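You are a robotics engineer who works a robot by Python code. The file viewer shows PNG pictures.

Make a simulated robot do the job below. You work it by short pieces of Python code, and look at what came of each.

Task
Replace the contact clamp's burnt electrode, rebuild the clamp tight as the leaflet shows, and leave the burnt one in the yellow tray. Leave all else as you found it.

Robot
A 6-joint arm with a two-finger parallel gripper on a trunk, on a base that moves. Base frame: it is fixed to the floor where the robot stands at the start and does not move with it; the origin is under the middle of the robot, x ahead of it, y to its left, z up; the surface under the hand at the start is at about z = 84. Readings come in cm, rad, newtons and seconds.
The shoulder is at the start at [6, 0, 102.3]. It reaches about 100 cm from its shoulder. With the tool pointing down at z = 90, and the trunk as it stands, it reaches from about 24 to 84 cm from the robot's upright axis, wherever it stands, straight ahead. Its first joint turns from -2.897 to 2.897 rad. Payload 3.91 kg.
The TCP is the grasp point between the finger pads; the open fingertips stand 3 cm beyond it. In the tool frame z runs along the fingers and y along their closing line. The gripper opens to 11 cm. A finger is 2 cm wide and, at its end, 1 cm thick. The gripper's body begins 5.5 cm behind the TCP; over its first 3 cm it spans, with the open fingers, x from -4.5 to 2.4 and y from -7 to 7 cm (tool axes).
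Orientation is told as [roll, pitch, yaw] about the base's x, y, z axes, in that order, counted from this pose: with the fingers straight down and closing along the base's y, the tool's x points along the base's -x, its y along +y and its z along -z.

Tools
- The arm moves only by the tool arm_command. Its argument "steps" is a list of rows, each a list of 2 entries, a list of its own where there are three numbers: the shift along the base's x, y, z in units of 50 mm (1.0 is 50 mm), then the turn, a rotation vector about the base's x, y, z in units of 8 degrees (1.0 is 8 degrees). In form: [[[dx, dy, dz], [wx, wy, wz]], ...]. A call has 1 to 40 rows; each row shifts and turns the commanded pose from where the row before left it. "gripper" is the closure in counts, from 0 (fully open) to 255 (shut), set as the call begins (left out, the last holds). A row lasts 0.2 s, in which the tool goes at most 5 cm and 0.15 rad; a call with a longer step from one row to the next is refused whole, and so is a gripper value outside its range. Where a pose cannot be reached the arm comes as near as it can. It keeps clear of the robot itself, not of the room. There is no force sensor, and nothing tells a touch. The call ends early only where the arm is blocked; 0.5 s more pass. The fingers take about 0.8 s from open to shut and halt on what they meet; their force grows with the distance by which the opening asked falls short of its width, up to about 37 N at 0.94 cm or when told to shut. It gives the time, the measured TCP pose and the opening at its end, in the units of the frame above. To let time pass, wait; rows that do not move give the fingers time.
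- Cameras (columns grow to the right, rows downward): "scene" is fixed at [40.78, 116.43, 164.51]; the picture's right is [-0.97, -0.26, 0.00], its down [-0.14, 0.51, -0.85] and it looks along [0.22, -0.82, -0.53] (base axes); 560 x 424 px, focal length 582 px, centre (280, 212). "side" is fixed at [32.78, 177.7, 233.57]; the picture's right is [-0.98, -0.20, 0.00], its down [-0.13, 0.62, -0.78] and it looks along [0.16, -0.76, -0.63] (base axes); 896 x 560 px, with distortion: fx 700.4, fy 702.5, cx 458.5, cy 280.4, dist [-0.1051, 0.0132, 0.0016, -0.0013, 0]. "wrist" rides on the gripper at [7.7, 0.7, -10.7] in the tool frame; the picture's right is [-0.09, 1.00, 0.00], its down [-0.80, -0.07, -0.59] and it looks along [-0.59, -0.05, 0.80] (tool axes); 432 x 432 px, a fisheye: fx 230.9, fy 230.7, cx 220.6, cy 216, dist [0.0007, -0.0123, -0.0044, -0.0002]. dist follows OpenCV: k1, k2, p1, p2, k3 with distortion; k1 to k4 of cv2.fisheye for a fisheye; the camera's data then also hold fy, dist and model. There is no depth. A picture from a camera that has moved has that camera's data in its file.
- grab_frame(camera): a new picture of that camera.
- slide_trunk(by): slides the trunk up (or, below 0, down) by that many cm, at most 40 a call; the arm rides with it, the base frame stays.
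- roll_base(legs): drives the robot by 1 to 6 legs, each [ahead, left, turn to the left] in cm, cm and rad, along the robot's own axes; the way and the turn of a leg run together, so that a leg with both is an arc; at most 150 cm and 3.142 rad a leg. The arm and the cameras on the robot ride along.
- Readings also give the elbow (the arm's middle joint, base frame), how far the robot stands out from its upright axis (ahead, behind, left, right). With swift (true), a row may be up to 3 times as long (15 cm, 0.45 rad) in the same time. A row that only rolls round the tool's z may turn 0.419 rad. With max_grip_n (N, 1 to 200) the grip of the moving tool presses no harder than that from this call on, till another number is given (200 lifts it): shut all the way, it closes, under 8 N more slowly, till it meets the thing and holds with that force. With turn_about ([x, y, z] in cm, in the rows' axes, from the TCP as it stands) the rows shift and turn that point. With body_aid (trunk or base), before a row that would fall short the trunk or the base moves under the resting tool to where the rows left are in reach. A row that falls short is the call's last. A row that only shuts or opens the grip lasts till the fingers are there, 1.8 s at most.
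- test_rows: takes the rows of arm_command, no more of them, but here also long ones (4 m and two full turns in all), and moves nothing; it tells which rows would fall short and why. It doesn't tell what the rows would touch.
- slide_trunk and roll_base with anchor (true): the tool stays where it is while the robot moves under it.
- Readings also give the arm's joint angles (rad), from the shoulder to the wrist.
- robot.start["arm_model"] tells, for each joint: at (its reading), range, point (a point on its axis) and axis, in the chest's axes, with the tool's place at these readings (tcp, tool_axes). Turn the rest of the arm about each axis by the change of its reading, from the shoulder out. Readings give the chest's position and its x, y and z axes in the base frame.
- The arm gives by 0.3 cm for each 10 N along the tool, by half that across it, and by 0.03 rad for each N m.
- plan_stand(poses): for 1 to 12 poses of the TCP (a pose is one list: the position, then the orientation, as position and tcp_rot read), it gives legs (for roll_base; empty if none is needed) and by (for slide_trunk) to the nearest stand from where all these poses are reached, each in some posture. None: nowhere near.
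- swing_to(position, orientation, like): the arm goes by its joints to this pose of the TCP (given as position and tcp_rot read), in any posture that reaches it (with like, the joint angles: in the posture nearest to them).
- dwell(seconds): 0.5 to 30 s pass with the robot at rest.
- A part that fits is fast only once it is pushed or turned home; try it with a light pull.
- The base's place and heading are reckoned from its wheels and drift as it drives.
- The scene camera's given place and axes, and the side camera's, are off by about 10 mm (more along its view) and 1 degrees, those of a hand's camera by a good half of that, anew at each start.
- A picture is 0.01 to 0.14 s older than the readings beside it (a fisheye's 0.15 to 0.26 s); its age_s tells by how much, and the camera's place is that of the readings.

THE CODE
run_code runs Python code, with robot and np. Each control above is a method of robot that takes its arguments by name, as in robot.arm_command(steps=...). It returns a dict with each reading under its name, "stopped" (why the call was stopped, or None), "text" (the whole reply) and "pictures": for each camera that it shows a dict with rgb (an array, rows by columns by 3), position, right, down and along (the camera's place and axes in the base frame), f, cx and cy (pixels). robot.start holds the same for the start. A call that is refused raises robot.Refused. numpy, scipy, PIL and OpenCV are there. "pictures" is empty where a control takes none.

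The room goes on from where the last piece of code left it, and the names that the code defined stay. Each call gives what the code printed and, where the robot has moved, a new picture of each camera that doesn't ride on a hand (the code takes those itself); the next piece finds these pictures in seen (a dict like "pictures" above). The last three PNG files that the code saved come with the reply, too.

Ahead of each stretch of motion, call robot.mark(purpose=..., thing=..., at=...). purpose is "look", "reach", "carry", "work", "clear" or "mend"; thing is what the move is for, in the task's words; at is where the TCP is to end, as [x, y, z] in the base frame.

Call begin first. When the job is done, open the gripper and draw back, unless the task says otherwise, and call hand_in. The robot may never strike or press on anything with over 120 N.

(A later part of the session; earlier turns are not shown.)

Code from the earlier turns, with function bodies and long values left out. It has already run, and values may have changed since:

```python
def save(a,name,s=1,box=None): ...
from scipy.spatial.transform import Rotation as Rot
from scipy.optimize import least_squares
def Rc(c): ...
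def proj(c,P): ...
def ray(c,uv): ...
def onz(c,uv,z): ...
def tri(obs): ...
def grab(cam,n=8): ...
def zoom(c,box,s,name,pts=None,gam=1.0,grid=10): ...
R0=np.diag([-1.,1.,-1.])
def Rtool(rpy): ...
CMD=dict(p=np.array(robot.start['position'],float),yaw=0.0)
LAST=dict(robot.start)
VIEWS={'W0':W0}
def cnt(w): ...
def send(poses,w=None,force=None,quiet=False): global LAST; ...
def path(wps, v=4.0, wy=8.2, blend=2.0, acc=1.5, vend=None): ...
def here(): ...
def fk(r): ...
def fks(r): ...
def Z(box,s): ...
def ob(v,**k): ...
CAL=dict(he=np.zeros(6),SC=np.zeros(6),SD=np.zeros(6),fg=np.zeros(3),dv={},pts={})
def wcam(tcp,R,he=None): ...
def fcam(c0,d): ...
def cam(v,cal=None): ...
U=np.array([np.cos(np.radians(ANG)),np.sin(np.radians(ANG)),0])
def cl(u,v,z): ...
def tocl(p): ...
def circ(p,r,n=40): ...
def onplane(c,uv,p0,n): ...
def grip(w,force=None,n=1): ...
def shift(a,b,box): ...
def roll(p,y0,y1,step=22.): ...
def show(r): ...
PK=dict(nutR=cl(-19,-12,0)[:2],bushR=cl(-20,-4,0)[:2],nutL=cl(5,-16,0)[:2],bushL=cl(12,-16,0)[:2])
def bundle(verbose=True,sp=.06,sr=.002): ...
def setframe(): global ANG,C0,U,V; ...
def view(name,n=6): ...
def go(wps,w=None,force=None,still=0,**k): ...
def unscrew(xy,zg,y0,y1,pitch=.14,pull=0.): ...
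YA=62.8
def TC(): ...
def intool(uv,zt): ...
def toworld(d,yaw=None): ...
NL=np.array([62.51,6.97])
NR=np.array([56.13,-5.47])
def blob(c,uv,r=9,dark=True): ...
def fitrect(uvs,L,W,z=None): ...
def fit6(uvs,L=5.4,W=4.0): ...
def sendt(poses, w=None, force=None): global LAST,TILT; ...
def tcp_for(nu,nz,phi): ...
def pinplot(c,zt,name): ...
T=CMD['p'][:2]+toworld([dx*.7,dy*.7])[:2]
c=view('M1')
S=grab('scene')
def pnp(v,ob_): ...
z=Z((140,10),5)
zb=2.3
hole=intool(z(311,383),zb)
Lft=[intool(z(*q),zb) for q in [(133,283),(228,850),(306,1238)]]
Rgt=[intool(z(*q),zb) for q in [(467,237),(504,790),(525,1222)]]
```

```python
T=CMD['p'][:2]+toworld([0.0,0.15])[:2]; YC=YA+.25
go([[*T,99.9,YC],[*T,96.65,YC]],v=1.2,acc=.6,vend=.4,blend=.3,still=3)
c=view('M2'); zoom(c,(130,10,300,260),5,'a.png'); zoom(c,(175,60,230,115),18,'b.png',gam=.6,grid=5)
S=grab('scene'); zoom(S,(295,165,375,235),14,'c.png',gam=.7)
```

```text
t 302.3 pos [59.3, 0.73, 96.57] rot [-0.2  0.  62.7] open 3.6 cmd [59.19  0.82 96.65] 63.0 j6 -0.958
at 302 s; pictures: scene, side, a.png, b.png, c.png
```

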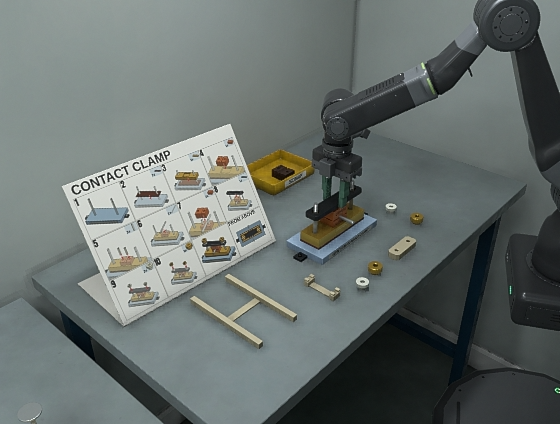

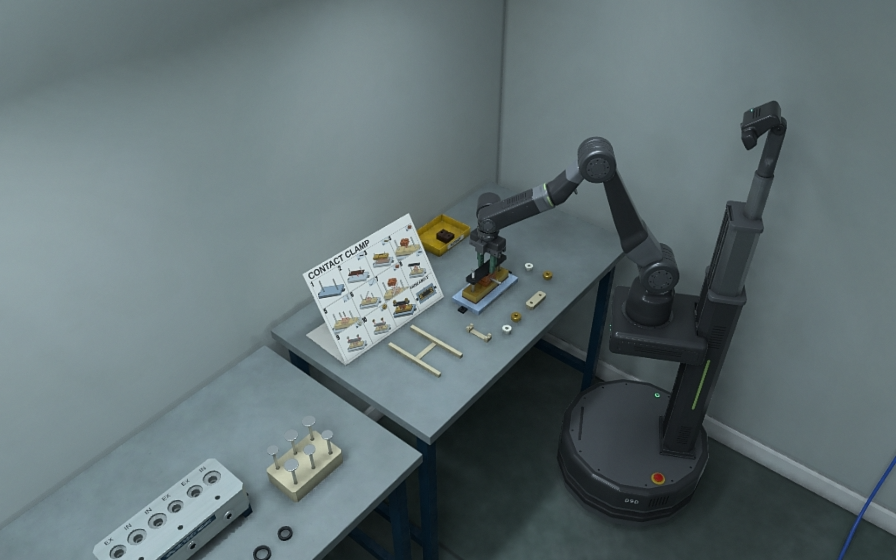

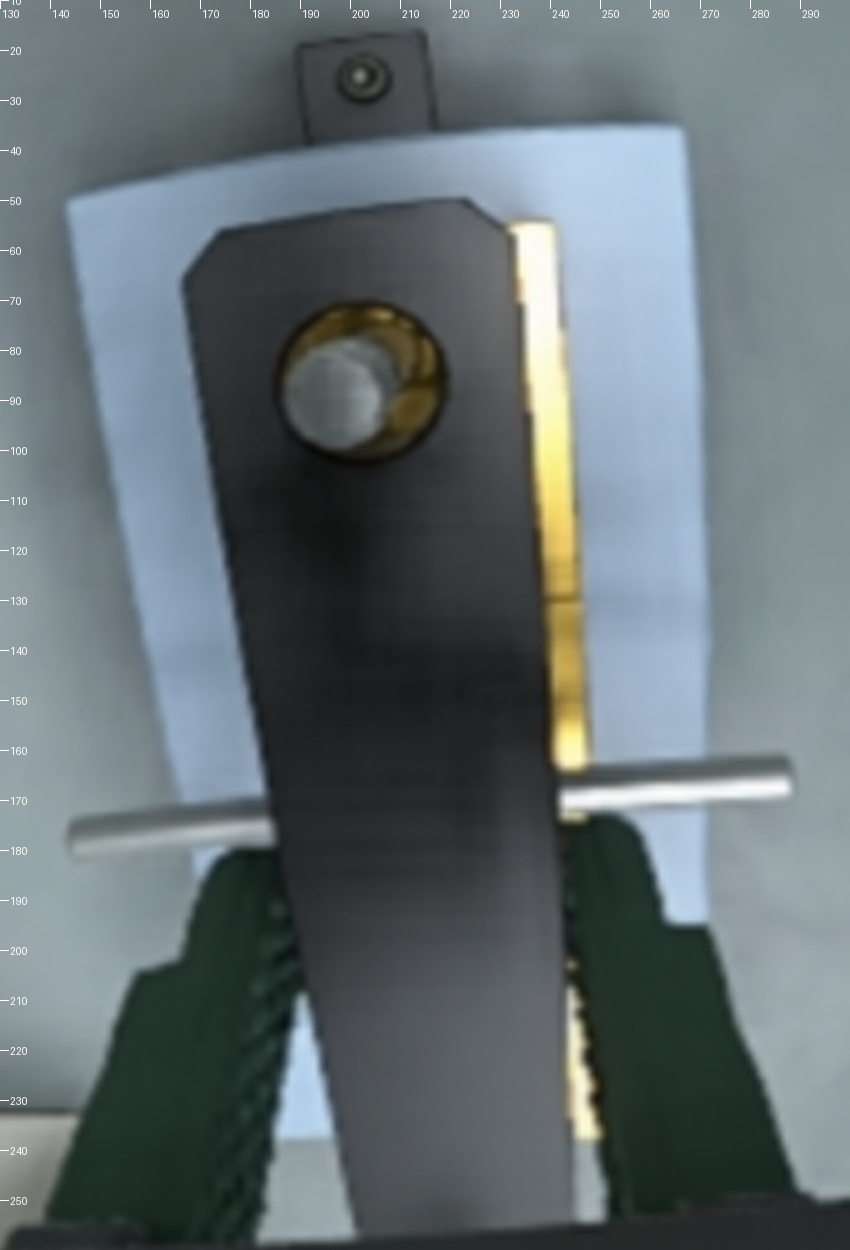

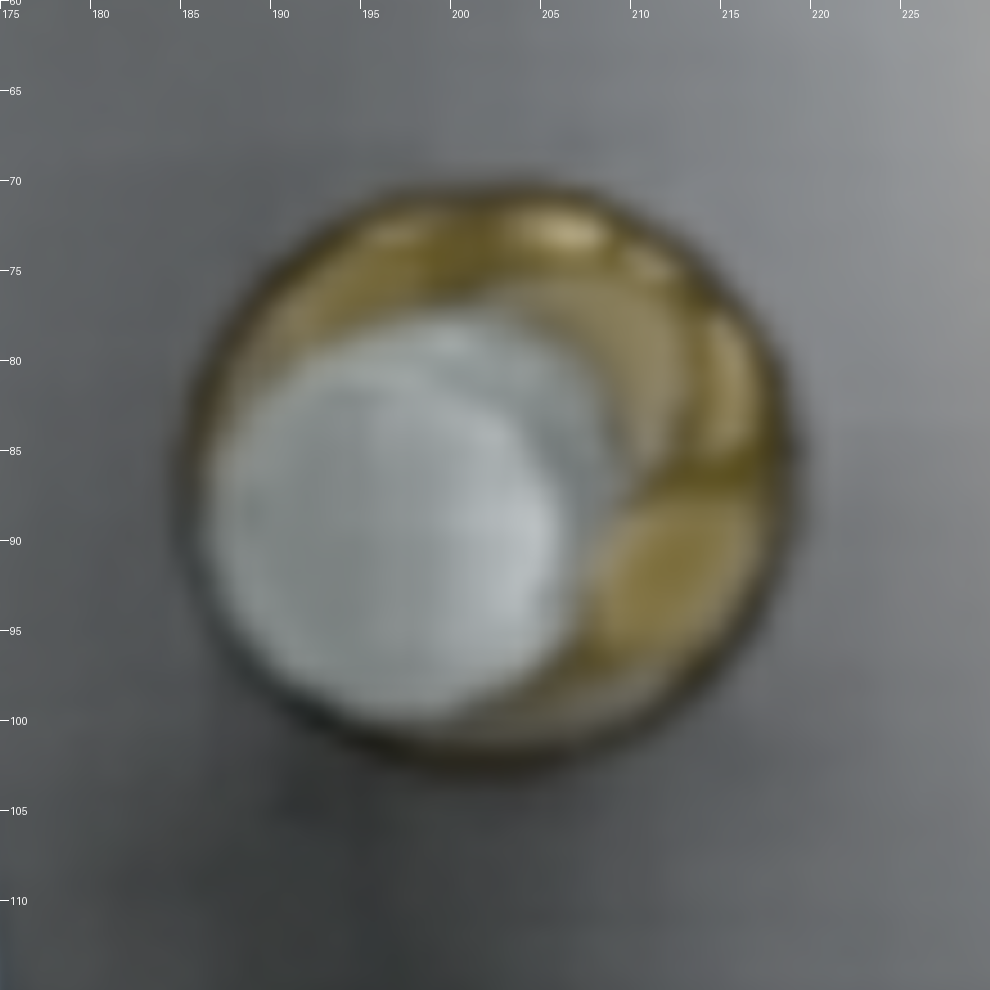

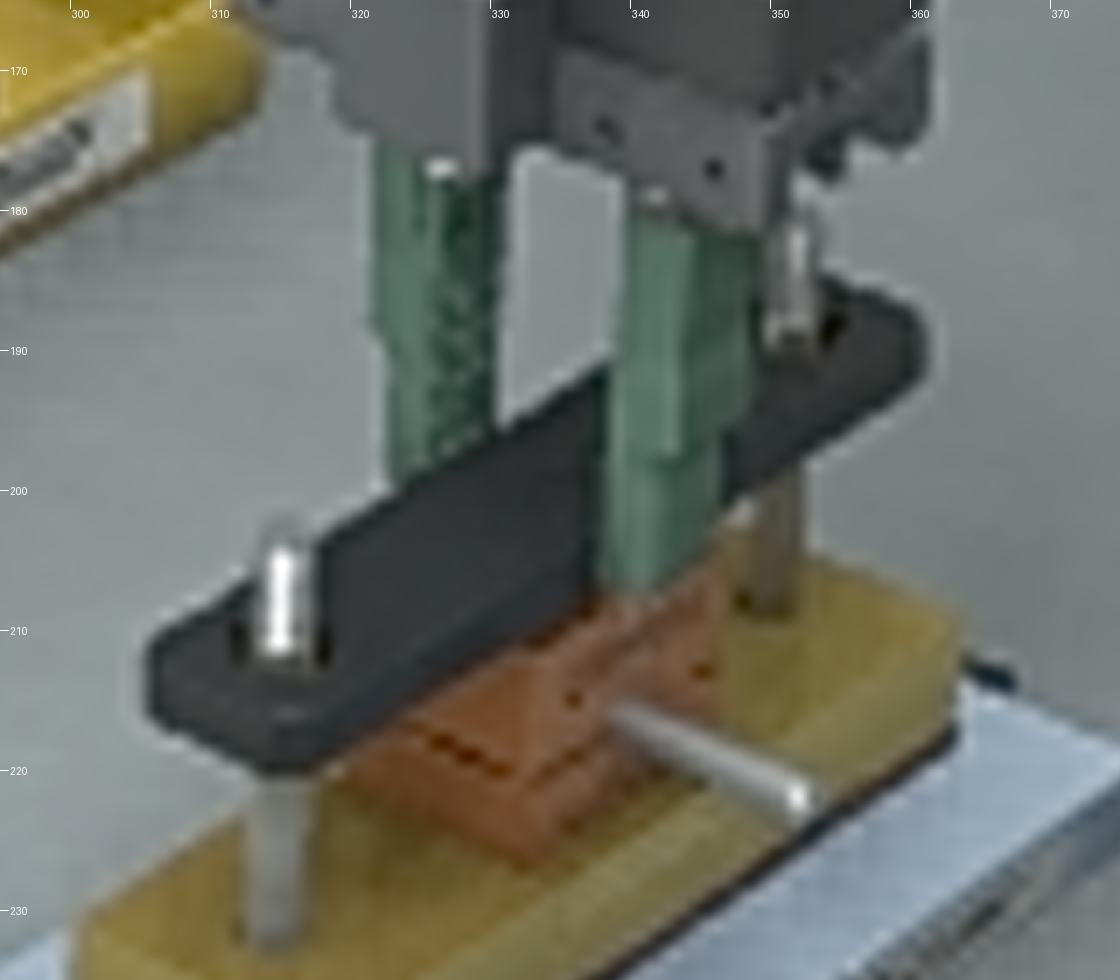

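```python
z=Z((130,10),5)
p,R=pnp('M2',dict(scr=z(363,77),bFR=z(64,204),bNR=z(686,125),yNR=z(556,219),studR=(196.8,90.2),yNL=z(603,1137)))
st=intool((196.8,90.2),96.63-96.6); print('stud',st,'hole',hole)
for h in (hole,hole-[14,0.035,0]): print(tocl(p+R@h))
dx=st[0]-hole[0]; dy=st[1]-hole[1]; print(dx,dy)
```

```text
M2 tcp [59.27  0.71 96.54] [-0.05 -0.03 96.54] rot [-0.1   0.11 62.66] res 0.87
stud [ 6.88849926 -0.1056378   0.03      ] hole [ 6.87951813 -0.0197675   2.3       ]
[-6.94 -0.02 94.25]
[ 7.06  0.05 94.23]
0.008981134541999225 -0.0858702980717192
at 302 s; pictures: none, as the robot has not moved
```

```python
T=CMD['p'][:2]+toworld([0.02,-0.03])[:2]
go([[*T,96.15,YC]],v=.4,acc=.4,vend=.3); print(fks(LAST))
robot.mark(purpose='clear',thing='clamp bar',at=[*T,102])
grip(5.0)
c=view('M3'); zoom(c,(130,10,300,260),4,'a.png')
robot.mark(purpose='reach',thing='left bush',at=[*PK['bushL'],88.3])
go([[*T,101.5,YA],[*cl(6,-10,101),YA],[*PK['bushL'],95,YA],[*PK['bushL'],88.3,YA]],blend=2,vend=.7,w=4.6)
grip(0,20)
assert 2.5<LAST['opening']<3.0
c=view('N0')
robot.mark(purpose='carry',thing='left bush',at=[*NL,97.2])
go([[*PK['bushL'],97,YA],[*cl(8,-6,104),YA],[*NL,104,YA],[*NL,102.8,YA]],blend=1.5,acc=.8,vend=.6,still=3)
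c=view('N1'); zoom(c,(180,140,255,225),13,'b.png',grid=5,pts=proj(TC(),np.vstack([circ([0,0,2.35],1.4,36),circ([0,0,102.8-96.6],.45,24)])))
S=grab('scene'); zoom(S,(295,165,375,235),14,'c.png',gam=.7)
```

```text
t 303.1 pos [59.24, 0.59, 96.25] rot [-0.1 -0.2 62.7] open 3.6 cmd [59.2   0.79 96.15] 63.0 j6 -0.958 
(array([59.23,  0.76, 96.3 ]), array([-0.15, -0.04, 62.69]))
t 303.9 pos [59.29, 0.74, 96.26] rot [ 0.  -0.1 62.7] open 4.99 cmd [59.2   0.79 96.15] 63.0 j6 -0.96 
t 307.0 pos [49.43, 18.59, 88.45] rot [ 0.   0.1 62.7] open 4.6 cmd [49.46 18.75 88.3 ] 62.8 j6 -0.553 
t 308.3 pos [49.36, 18.56, 88.4] rot [-0.1  0.1 62.7] open 2.7 cmd [49.46 18.75 88.3 ] 62.8 j6 -0.548 
t 311.6 pos [62.59, 6.87, 102.72] rot [ 0.   0.1 62.7] open 2.7 cmd [ 62.51   6.97 102.8 ] 62.8 j6 -0.859
at 312 s; pictures: scene, side, a.png, b.png, c.png
```

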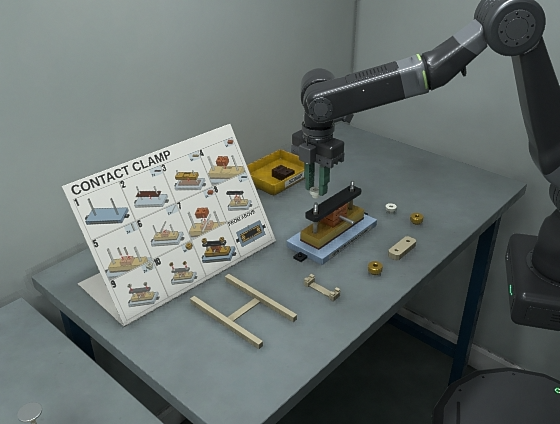

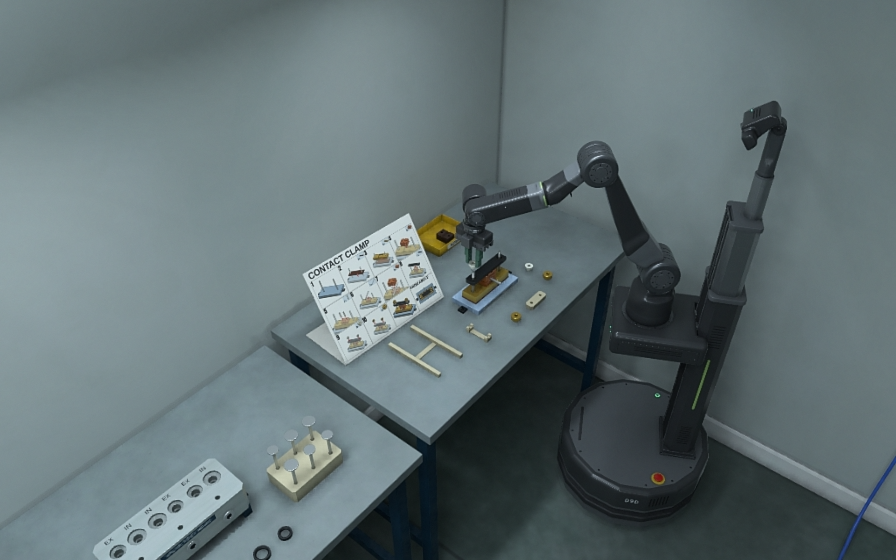

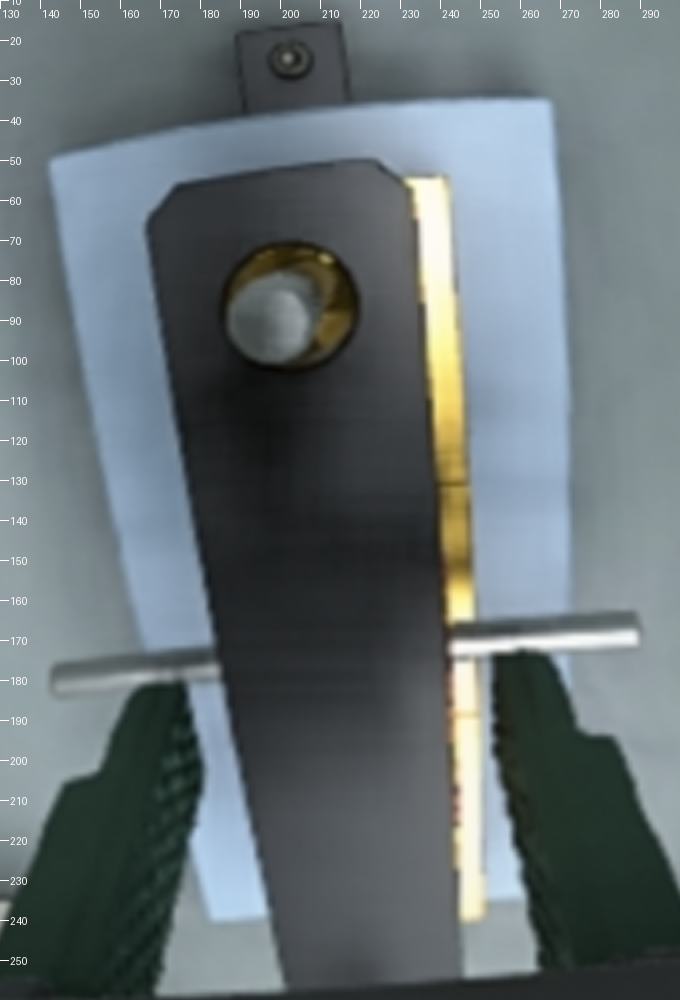

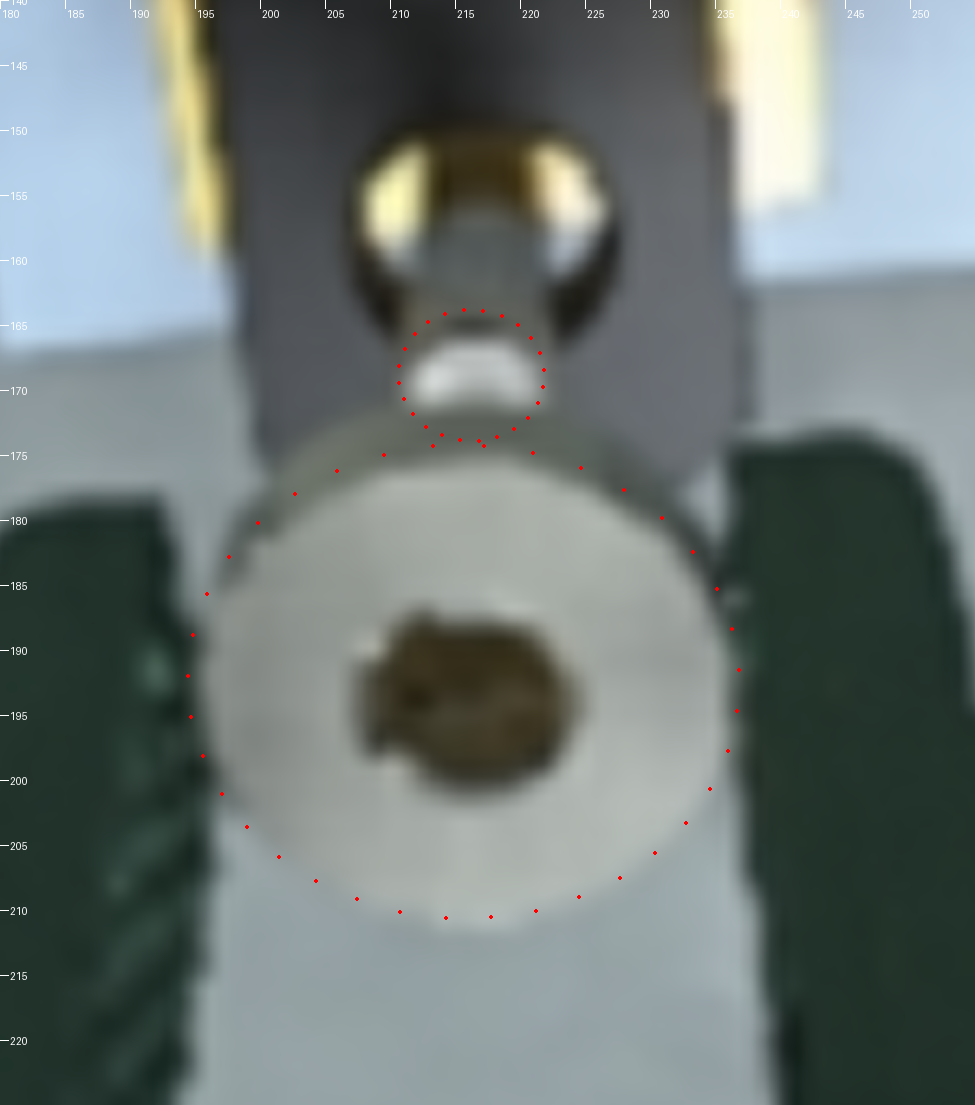

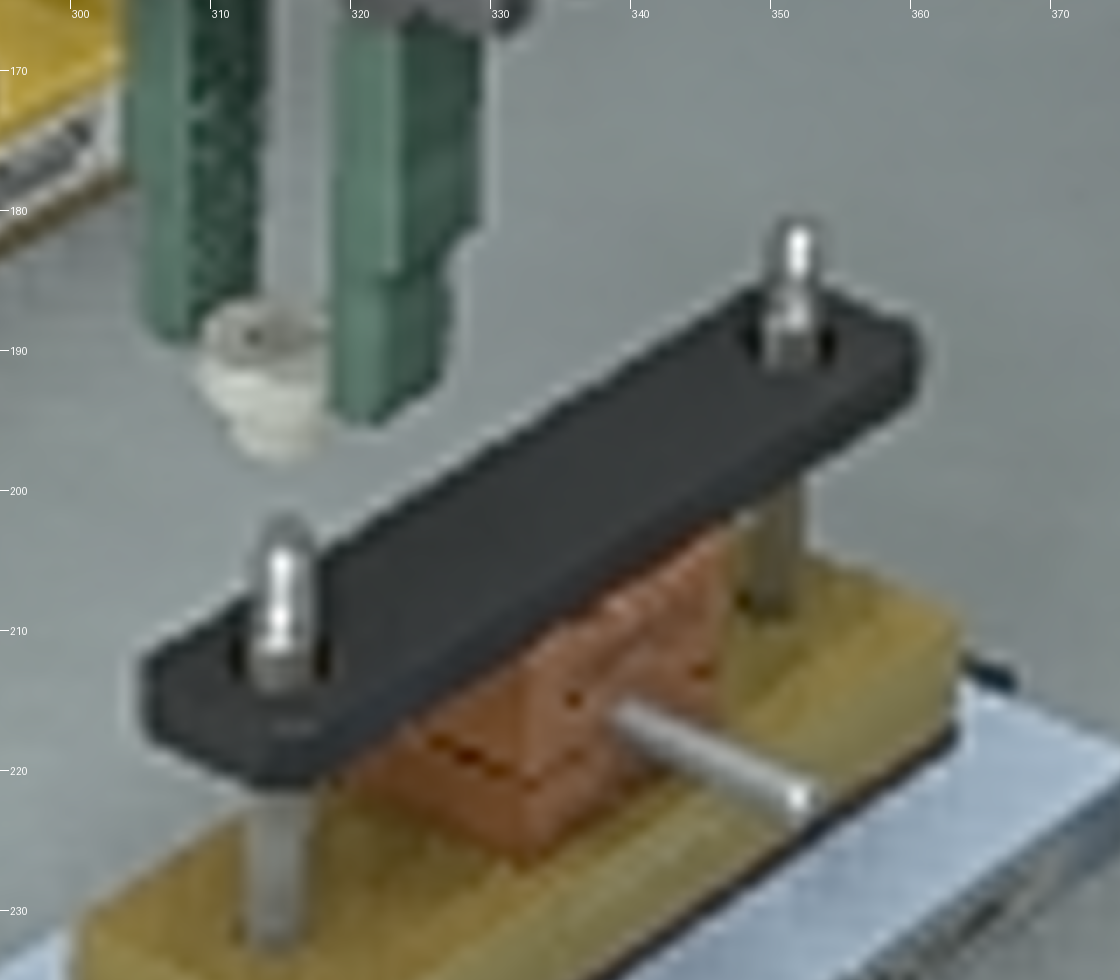

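```python
print('ref',intool((215.7,192.7),2.35),intool((215.3,208.2),.55))
b=intool((215.8,193.8),2.4); s=intool((216.4,170.4),102.76-96.6); print(b,s,'bar hole',intool((217.1,159),102.76-94.0))
d=(s-b)[:2]
T=CMD['p'][:2]+toworld(d*.8)[:2]
go([[*T,101.4,YA],[*T,100.2,YA]],v=.6,acc=.5,vend=.3,blend=.2); print(fks(LAST))
if LAST['position'][2]<100.45:
    go([[*T,97.6,YA]],v=.9,acc=.5,vend=.3); print(fks(LAST))
    if LAST['position'][2]<97.85:
        go([[*T,97.05,YA]],v=.4,acc=.4,vend=.3,still=2); print(fks(LAST))
c=view('N2'); zoom(c,(150,130,290,250),7,'b.png')
S=grab('scene'); zoom(S,(295,165,375,235),14,'c.png',gam=.7)
```

```text
ref [0.04468175 0.00770052 2.35      ] [0.03923402 0.00494694 0.55      ]
[-0.06967695  0.00163862  2.4       ] [-0.11275038 -0.00051921  6.16      ] bar hole [-0.18080022  0.02901692  8.76      ]
t 313.2 pos [62.58, 6.83, 100.18] rot [ 0.   0.1 62.7] open 2.7 cmd [ 62.53   7.   100.2 ] 62.8 j6 -0.859 
(array([ 62.54,   6.91, 100.28]), array([-0.04,  0.18, 62.78]))
t 314.5 pos [62.52, 6.68, 97.92] rot [ 0.1  0.1 62.7] open 2.7 cmd [62.53  7.   97.6 ] 62.8 j6 -0.859 
(array([62.39,  6.92, 97.93]), array([ 0.11,  0.31, 62.79]))
at 314 s; pictures: scene, side, b.png, c.png
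```

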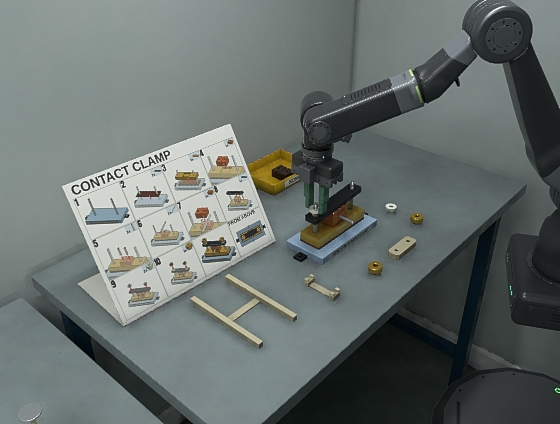

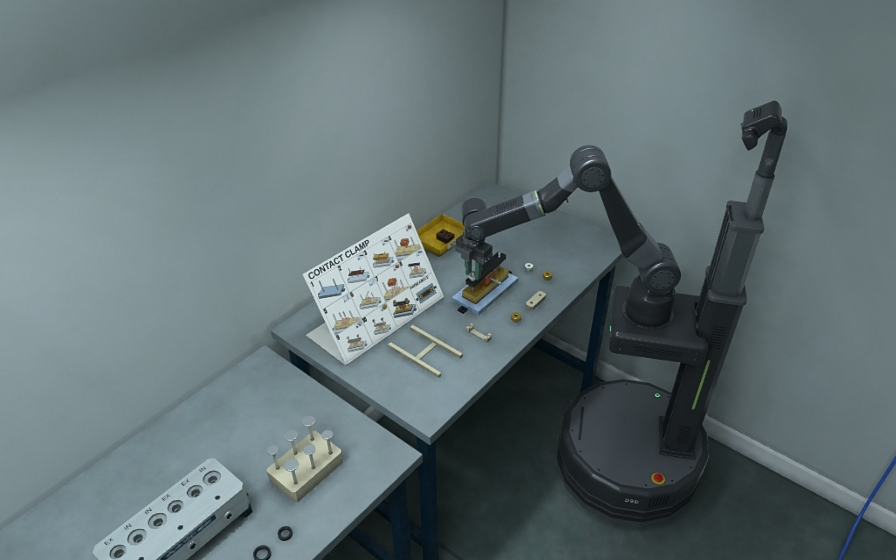

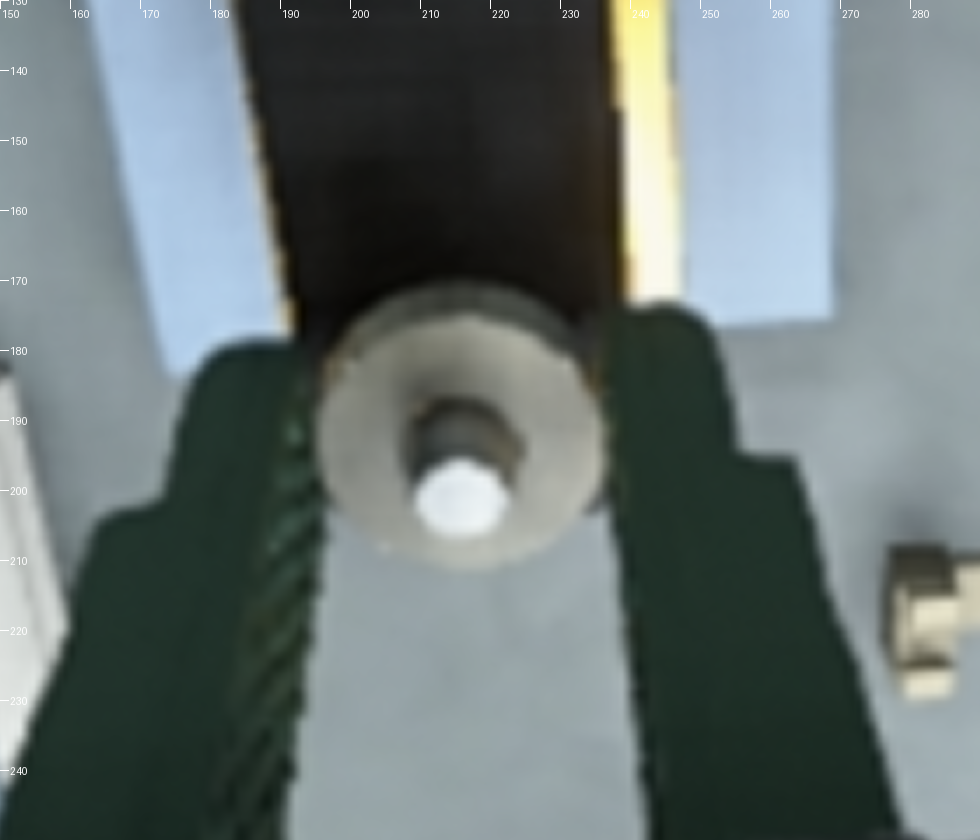

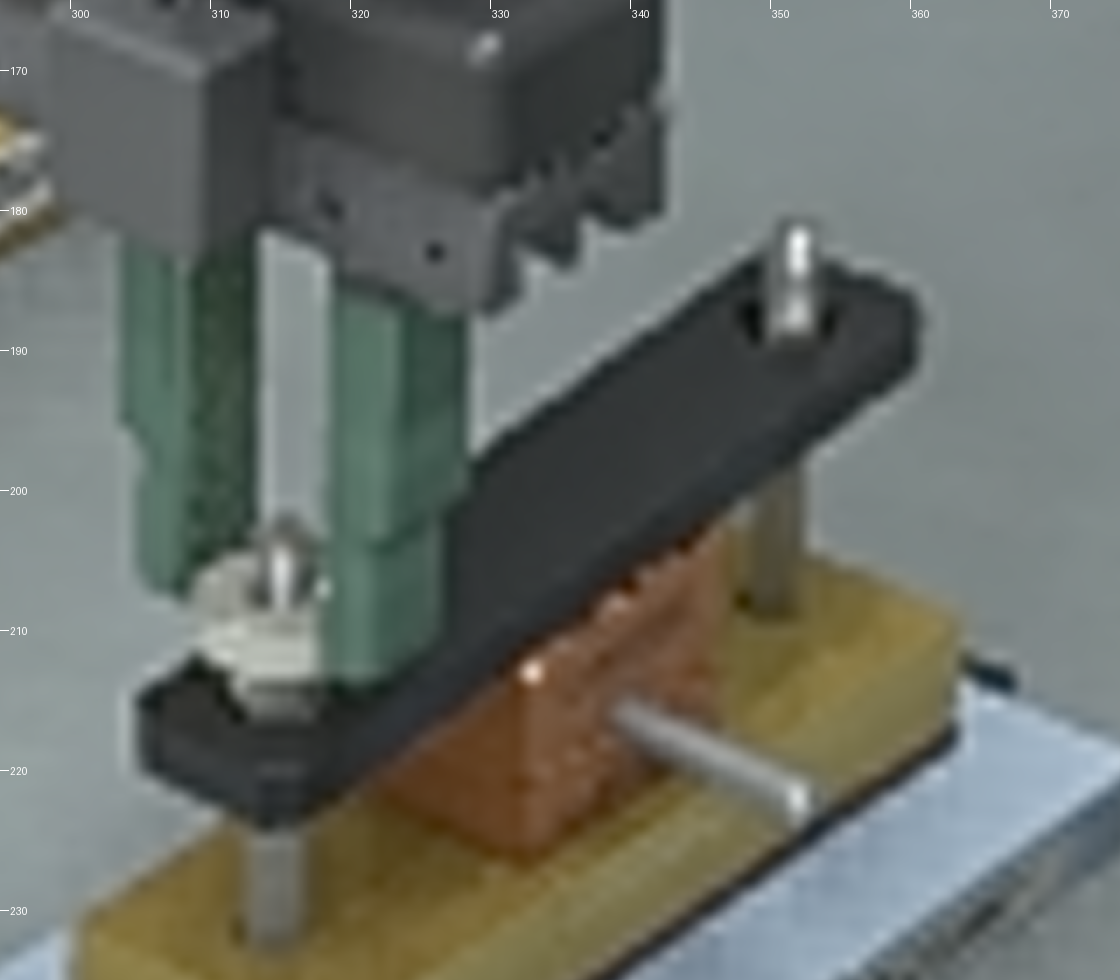

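```python
robot.mark(purpose='mend',thing='left bush',at=[*(T+U[:2]*.12),98.6])
T=T+U[:2]*.12
go([[*T,98.6,YA]],v=.5,acc=.5,vend=.4,still=3); print(fks(LAST))
c=view('N3'); zoom(c,(140,0,300,250),5,'b.png')
S=grab('scene'); zoom(S,(295,165,375,235),14,'c.png',gam=.7)
```

```text
t 315.7 pos [62.52, 6.94, 98.43] rot [ 0.2  0.7 62.7] open 2.7 cmd [62.58  7.11 98.6 ] 62.8 j6 -0.855 
(array([62.47,  6.9 , 98.54]), array([ 0.23,  0.6 , 62.68]))
at 316 s; pictures: scene, side, b.png, c.png
```

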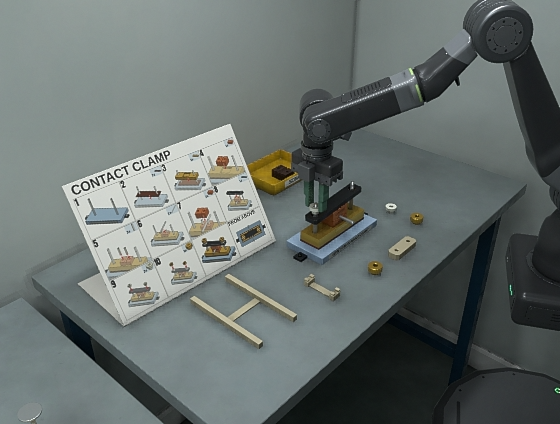

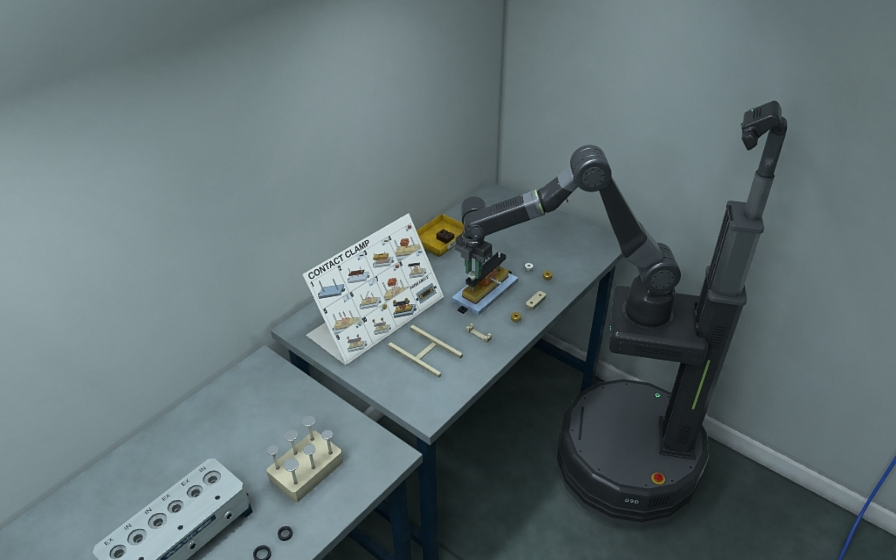

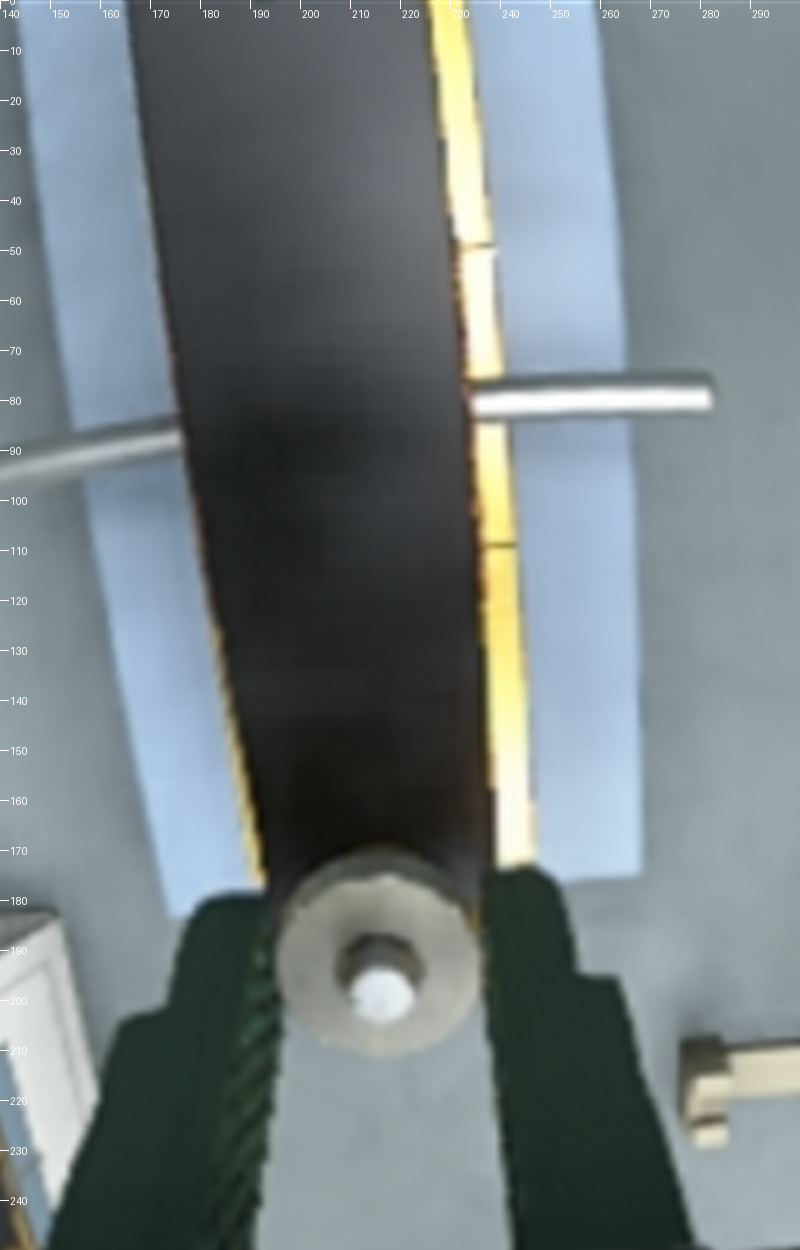

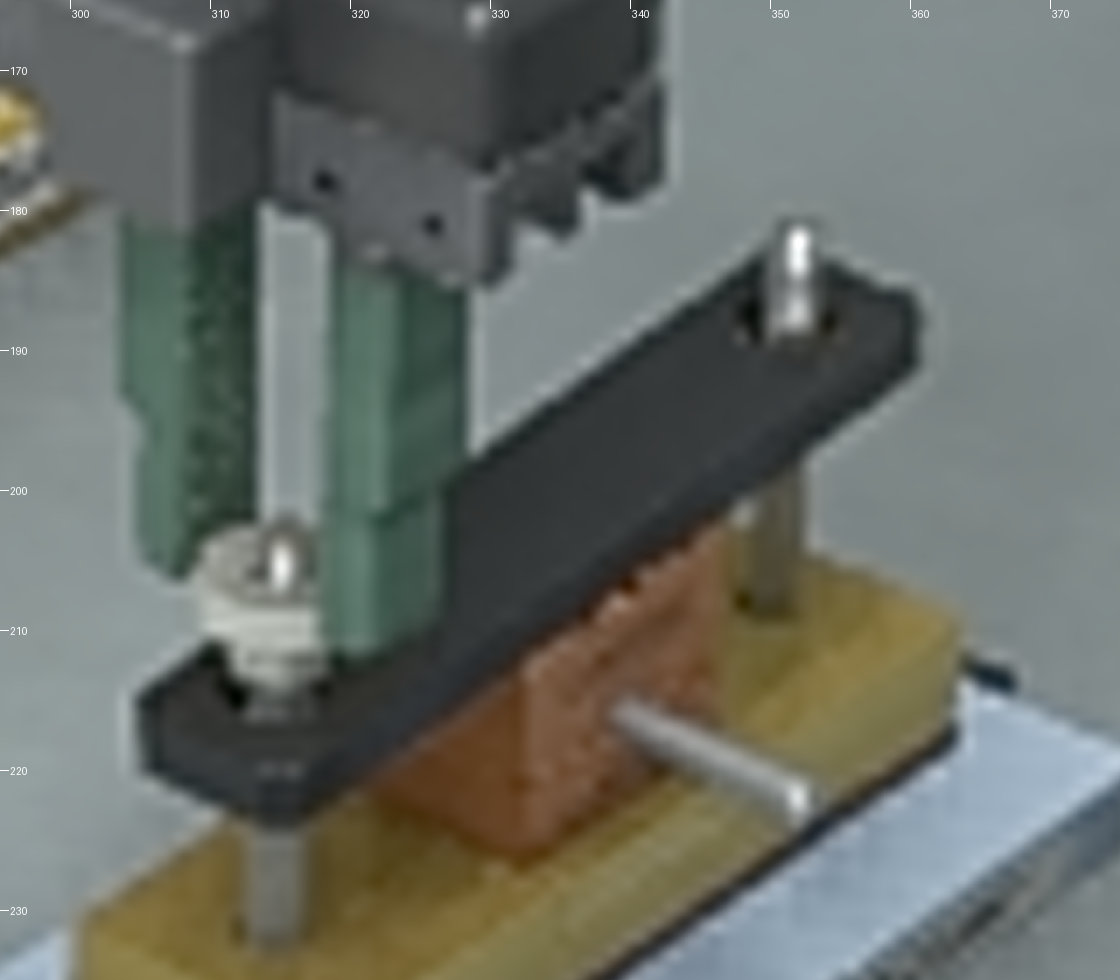

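```python
T=T-U[:2]*.12
go([[*T,98.0,YA]],v=.5,acc=.5,vend=.3)
robot.mark(purpose='clear',thing='left bush',at=[*T,102])
grip(4.5)
c=view('N4'); zoom(c,(150,130,290,250),7,'a.png')
robot.mark(purpose='reach',thing='right bush',at=[*PK['bushR'],88.3])
B=PK['bushR']+toworld([-0.25,0.05])[:2]
go([[*T,102,YA],[*cl(-14,-3.5,101.5),YA],[*B,96,YA],[*B,88.3,YA]],blend=2,vend=.7)
grip(0,20)
assert 2.5<LAST['opening']<3.0
c=view('O0')
robot.mark(purpose='carry',thing='right bush',at=[*NR,97.2])
go([[*B,98,YA],[*cl(-12,-2,104),YA],[*NR,104,YA],[*NR,102.8,YA]],blend=1.5,acc=.8,vend=.6,still=3)
c=view('O1'); zoom(c,(180,135,255,220),13,'b.png',grid=5,pts=proj(TC(),np.vstack([circ([0,0,2.35],1.4,36),circ([0,0,102.8-96.6],.45,24),circ([0,0,102.8-94.55],.97,24)])))
S=grab('scene'); zoom(S,(295,160,375,230),14,'c.png',gam=.7)
```

```text
t 316.5 pos [62.66, 6.74, 98.08] rot [ 0.1  0.5 62.7] open 2.7 cmd [62.53  7.   98.  ] 62.8 j6 -0.855 
t 317.6 pos [62.6, 6.91, 98.02] rot [-0.3  0.1 62.7] open 4.52 cmd [62.53  7.   98.  ] 62.8 j6 -0.853 
t 320.6 pos [46.83, -14.09, 88.25] rot [ 0.1  0.2 62.7] open 4.52 cmd [ 46.71 -13.84  88.3 ] 62.8 j6 -1.272 
t 322.0 pos [46.77, -14.07, 88.32] rot [ 0.1 -0.2 62.7] open 2.65 cmd [ 46.71 -13.84  88.3 ] 62.8 j6 -1.278 
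t 325.1 pos [56.23, -5.57, 102.98] rot [ 0.1 -0.2 62.7] open 2.65 cmd [ 56.13  -5.47 102.8 ] 62.8 j6 -1.079
at 325 s; pictures: scene, side, a.png, b.png, c.png
```

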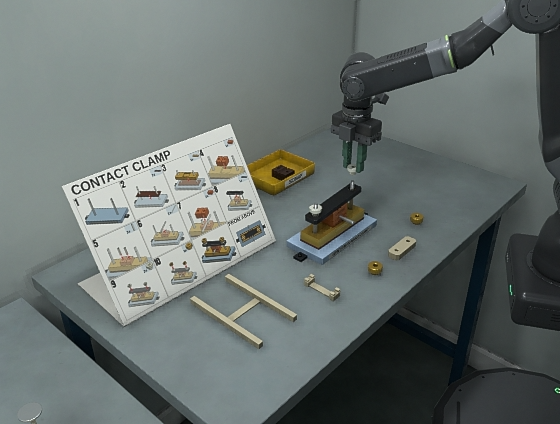

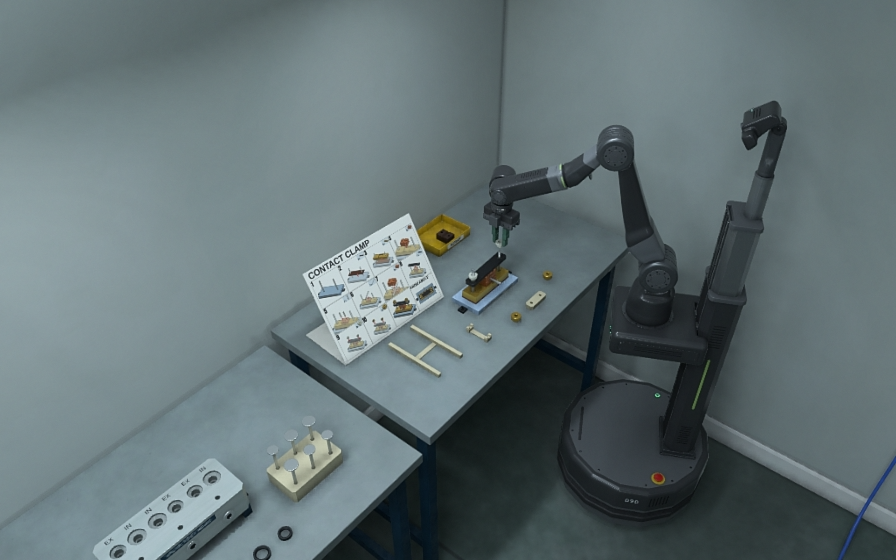

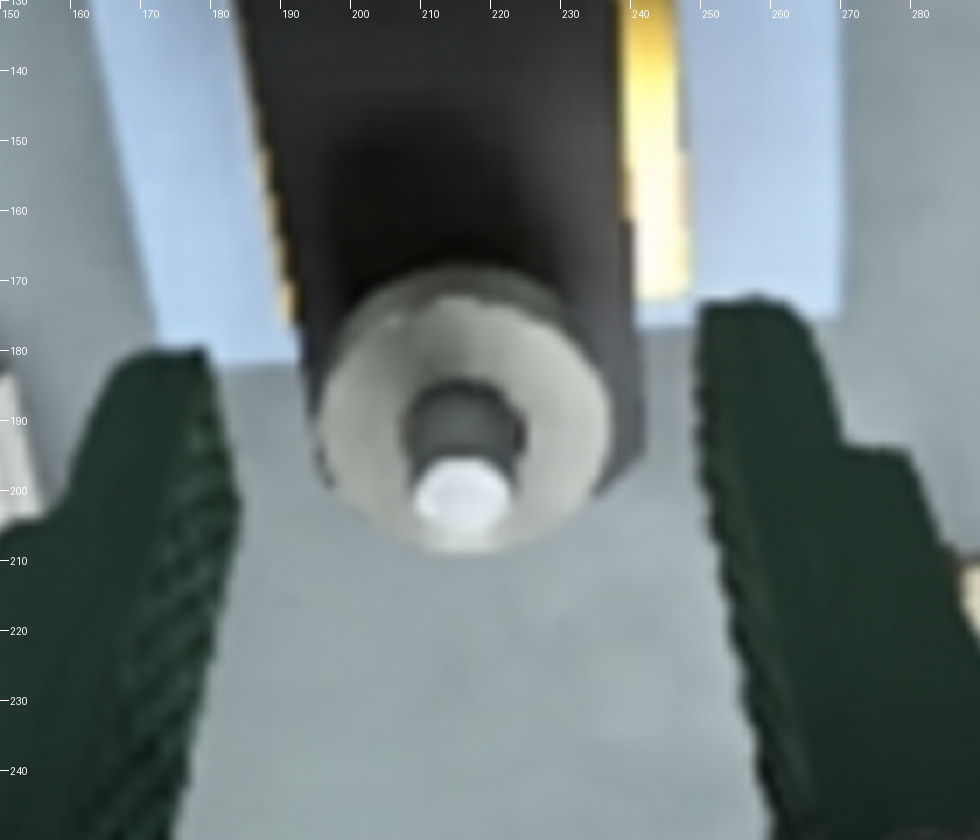

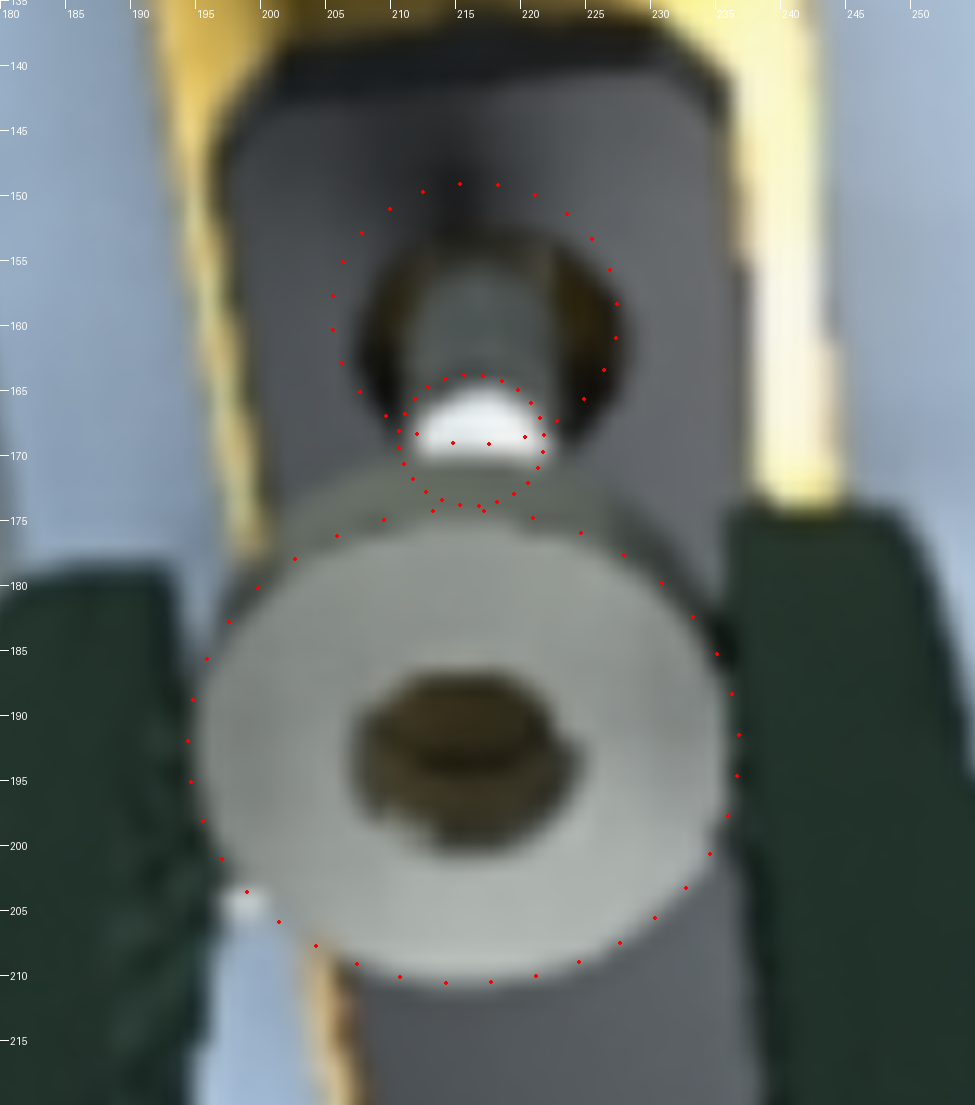

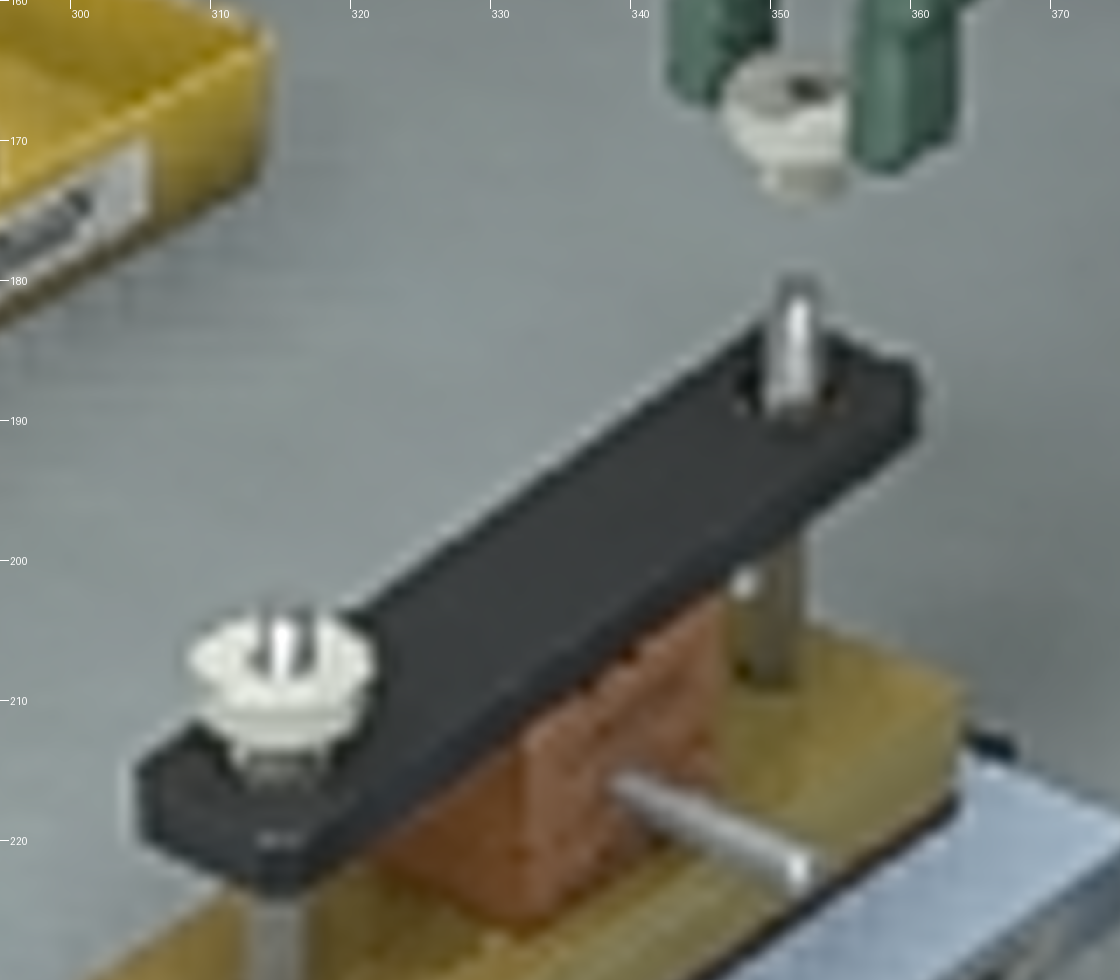

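```python
b=intool((215.6,193),2.35); s=intool((217.2,169.4),102.88-96.6); print(b,s,'bar hole',intool((217.7,162.2),102.88-94.55))
T=CMD['p'][:2]+toworld((s-b)[:2])[:2]
go([[*T,101.4,YA],[*T,100.2,YA]],v=.6,acc=.5,vend=.3,blend=.2); print(fks(LAST))
if LAST['position'][2]<100.45:
    send([[*T,z_,YA] for z_ in [99.9,99.4,99.0,98.8,98.65,98.5,98.4,98.3,98.2,98.1,98.0,97.85,97.7,97.55,97.55,97.55]]); print(fks(LAST))
c=view('O2'); zoom(c,(150,130,290,250),7,'b.png')
S=grab('scene'); zoom(S,(295,165,375,235),14,'c.png',gam=.7)
```

```text
[ 0.02245128 -0.00127895  2.35      ] [-0.08545524  0.0659871   6.28      ] bar hole [-0.3209051   0.07184215  8.33      ]
t 326.8 pos [56.13, -5.34, 100.32] rot [ 0.1 -0.1 62.7] open 2.63 cmd [ 56.12  -5.34 100.2 ] 62.8 j6 -1.072 
(array([ 56.1 ,  -5.31, 100.35]), array([ 0.03,  0.06, 62.74]))
t 330.1 pos [56.17, -5.44, 97.58] rot [ 0.2  0.1 62.6] open 2.63 cmd [56.12 -5.34 97.55] 62.8 j6 -1.073 
(array([56.11, -5.41, 97.69]), array([ 0.18,  0.13, 62.69]))
at 330 s; pictures: scene, side, b.png, c.png
```

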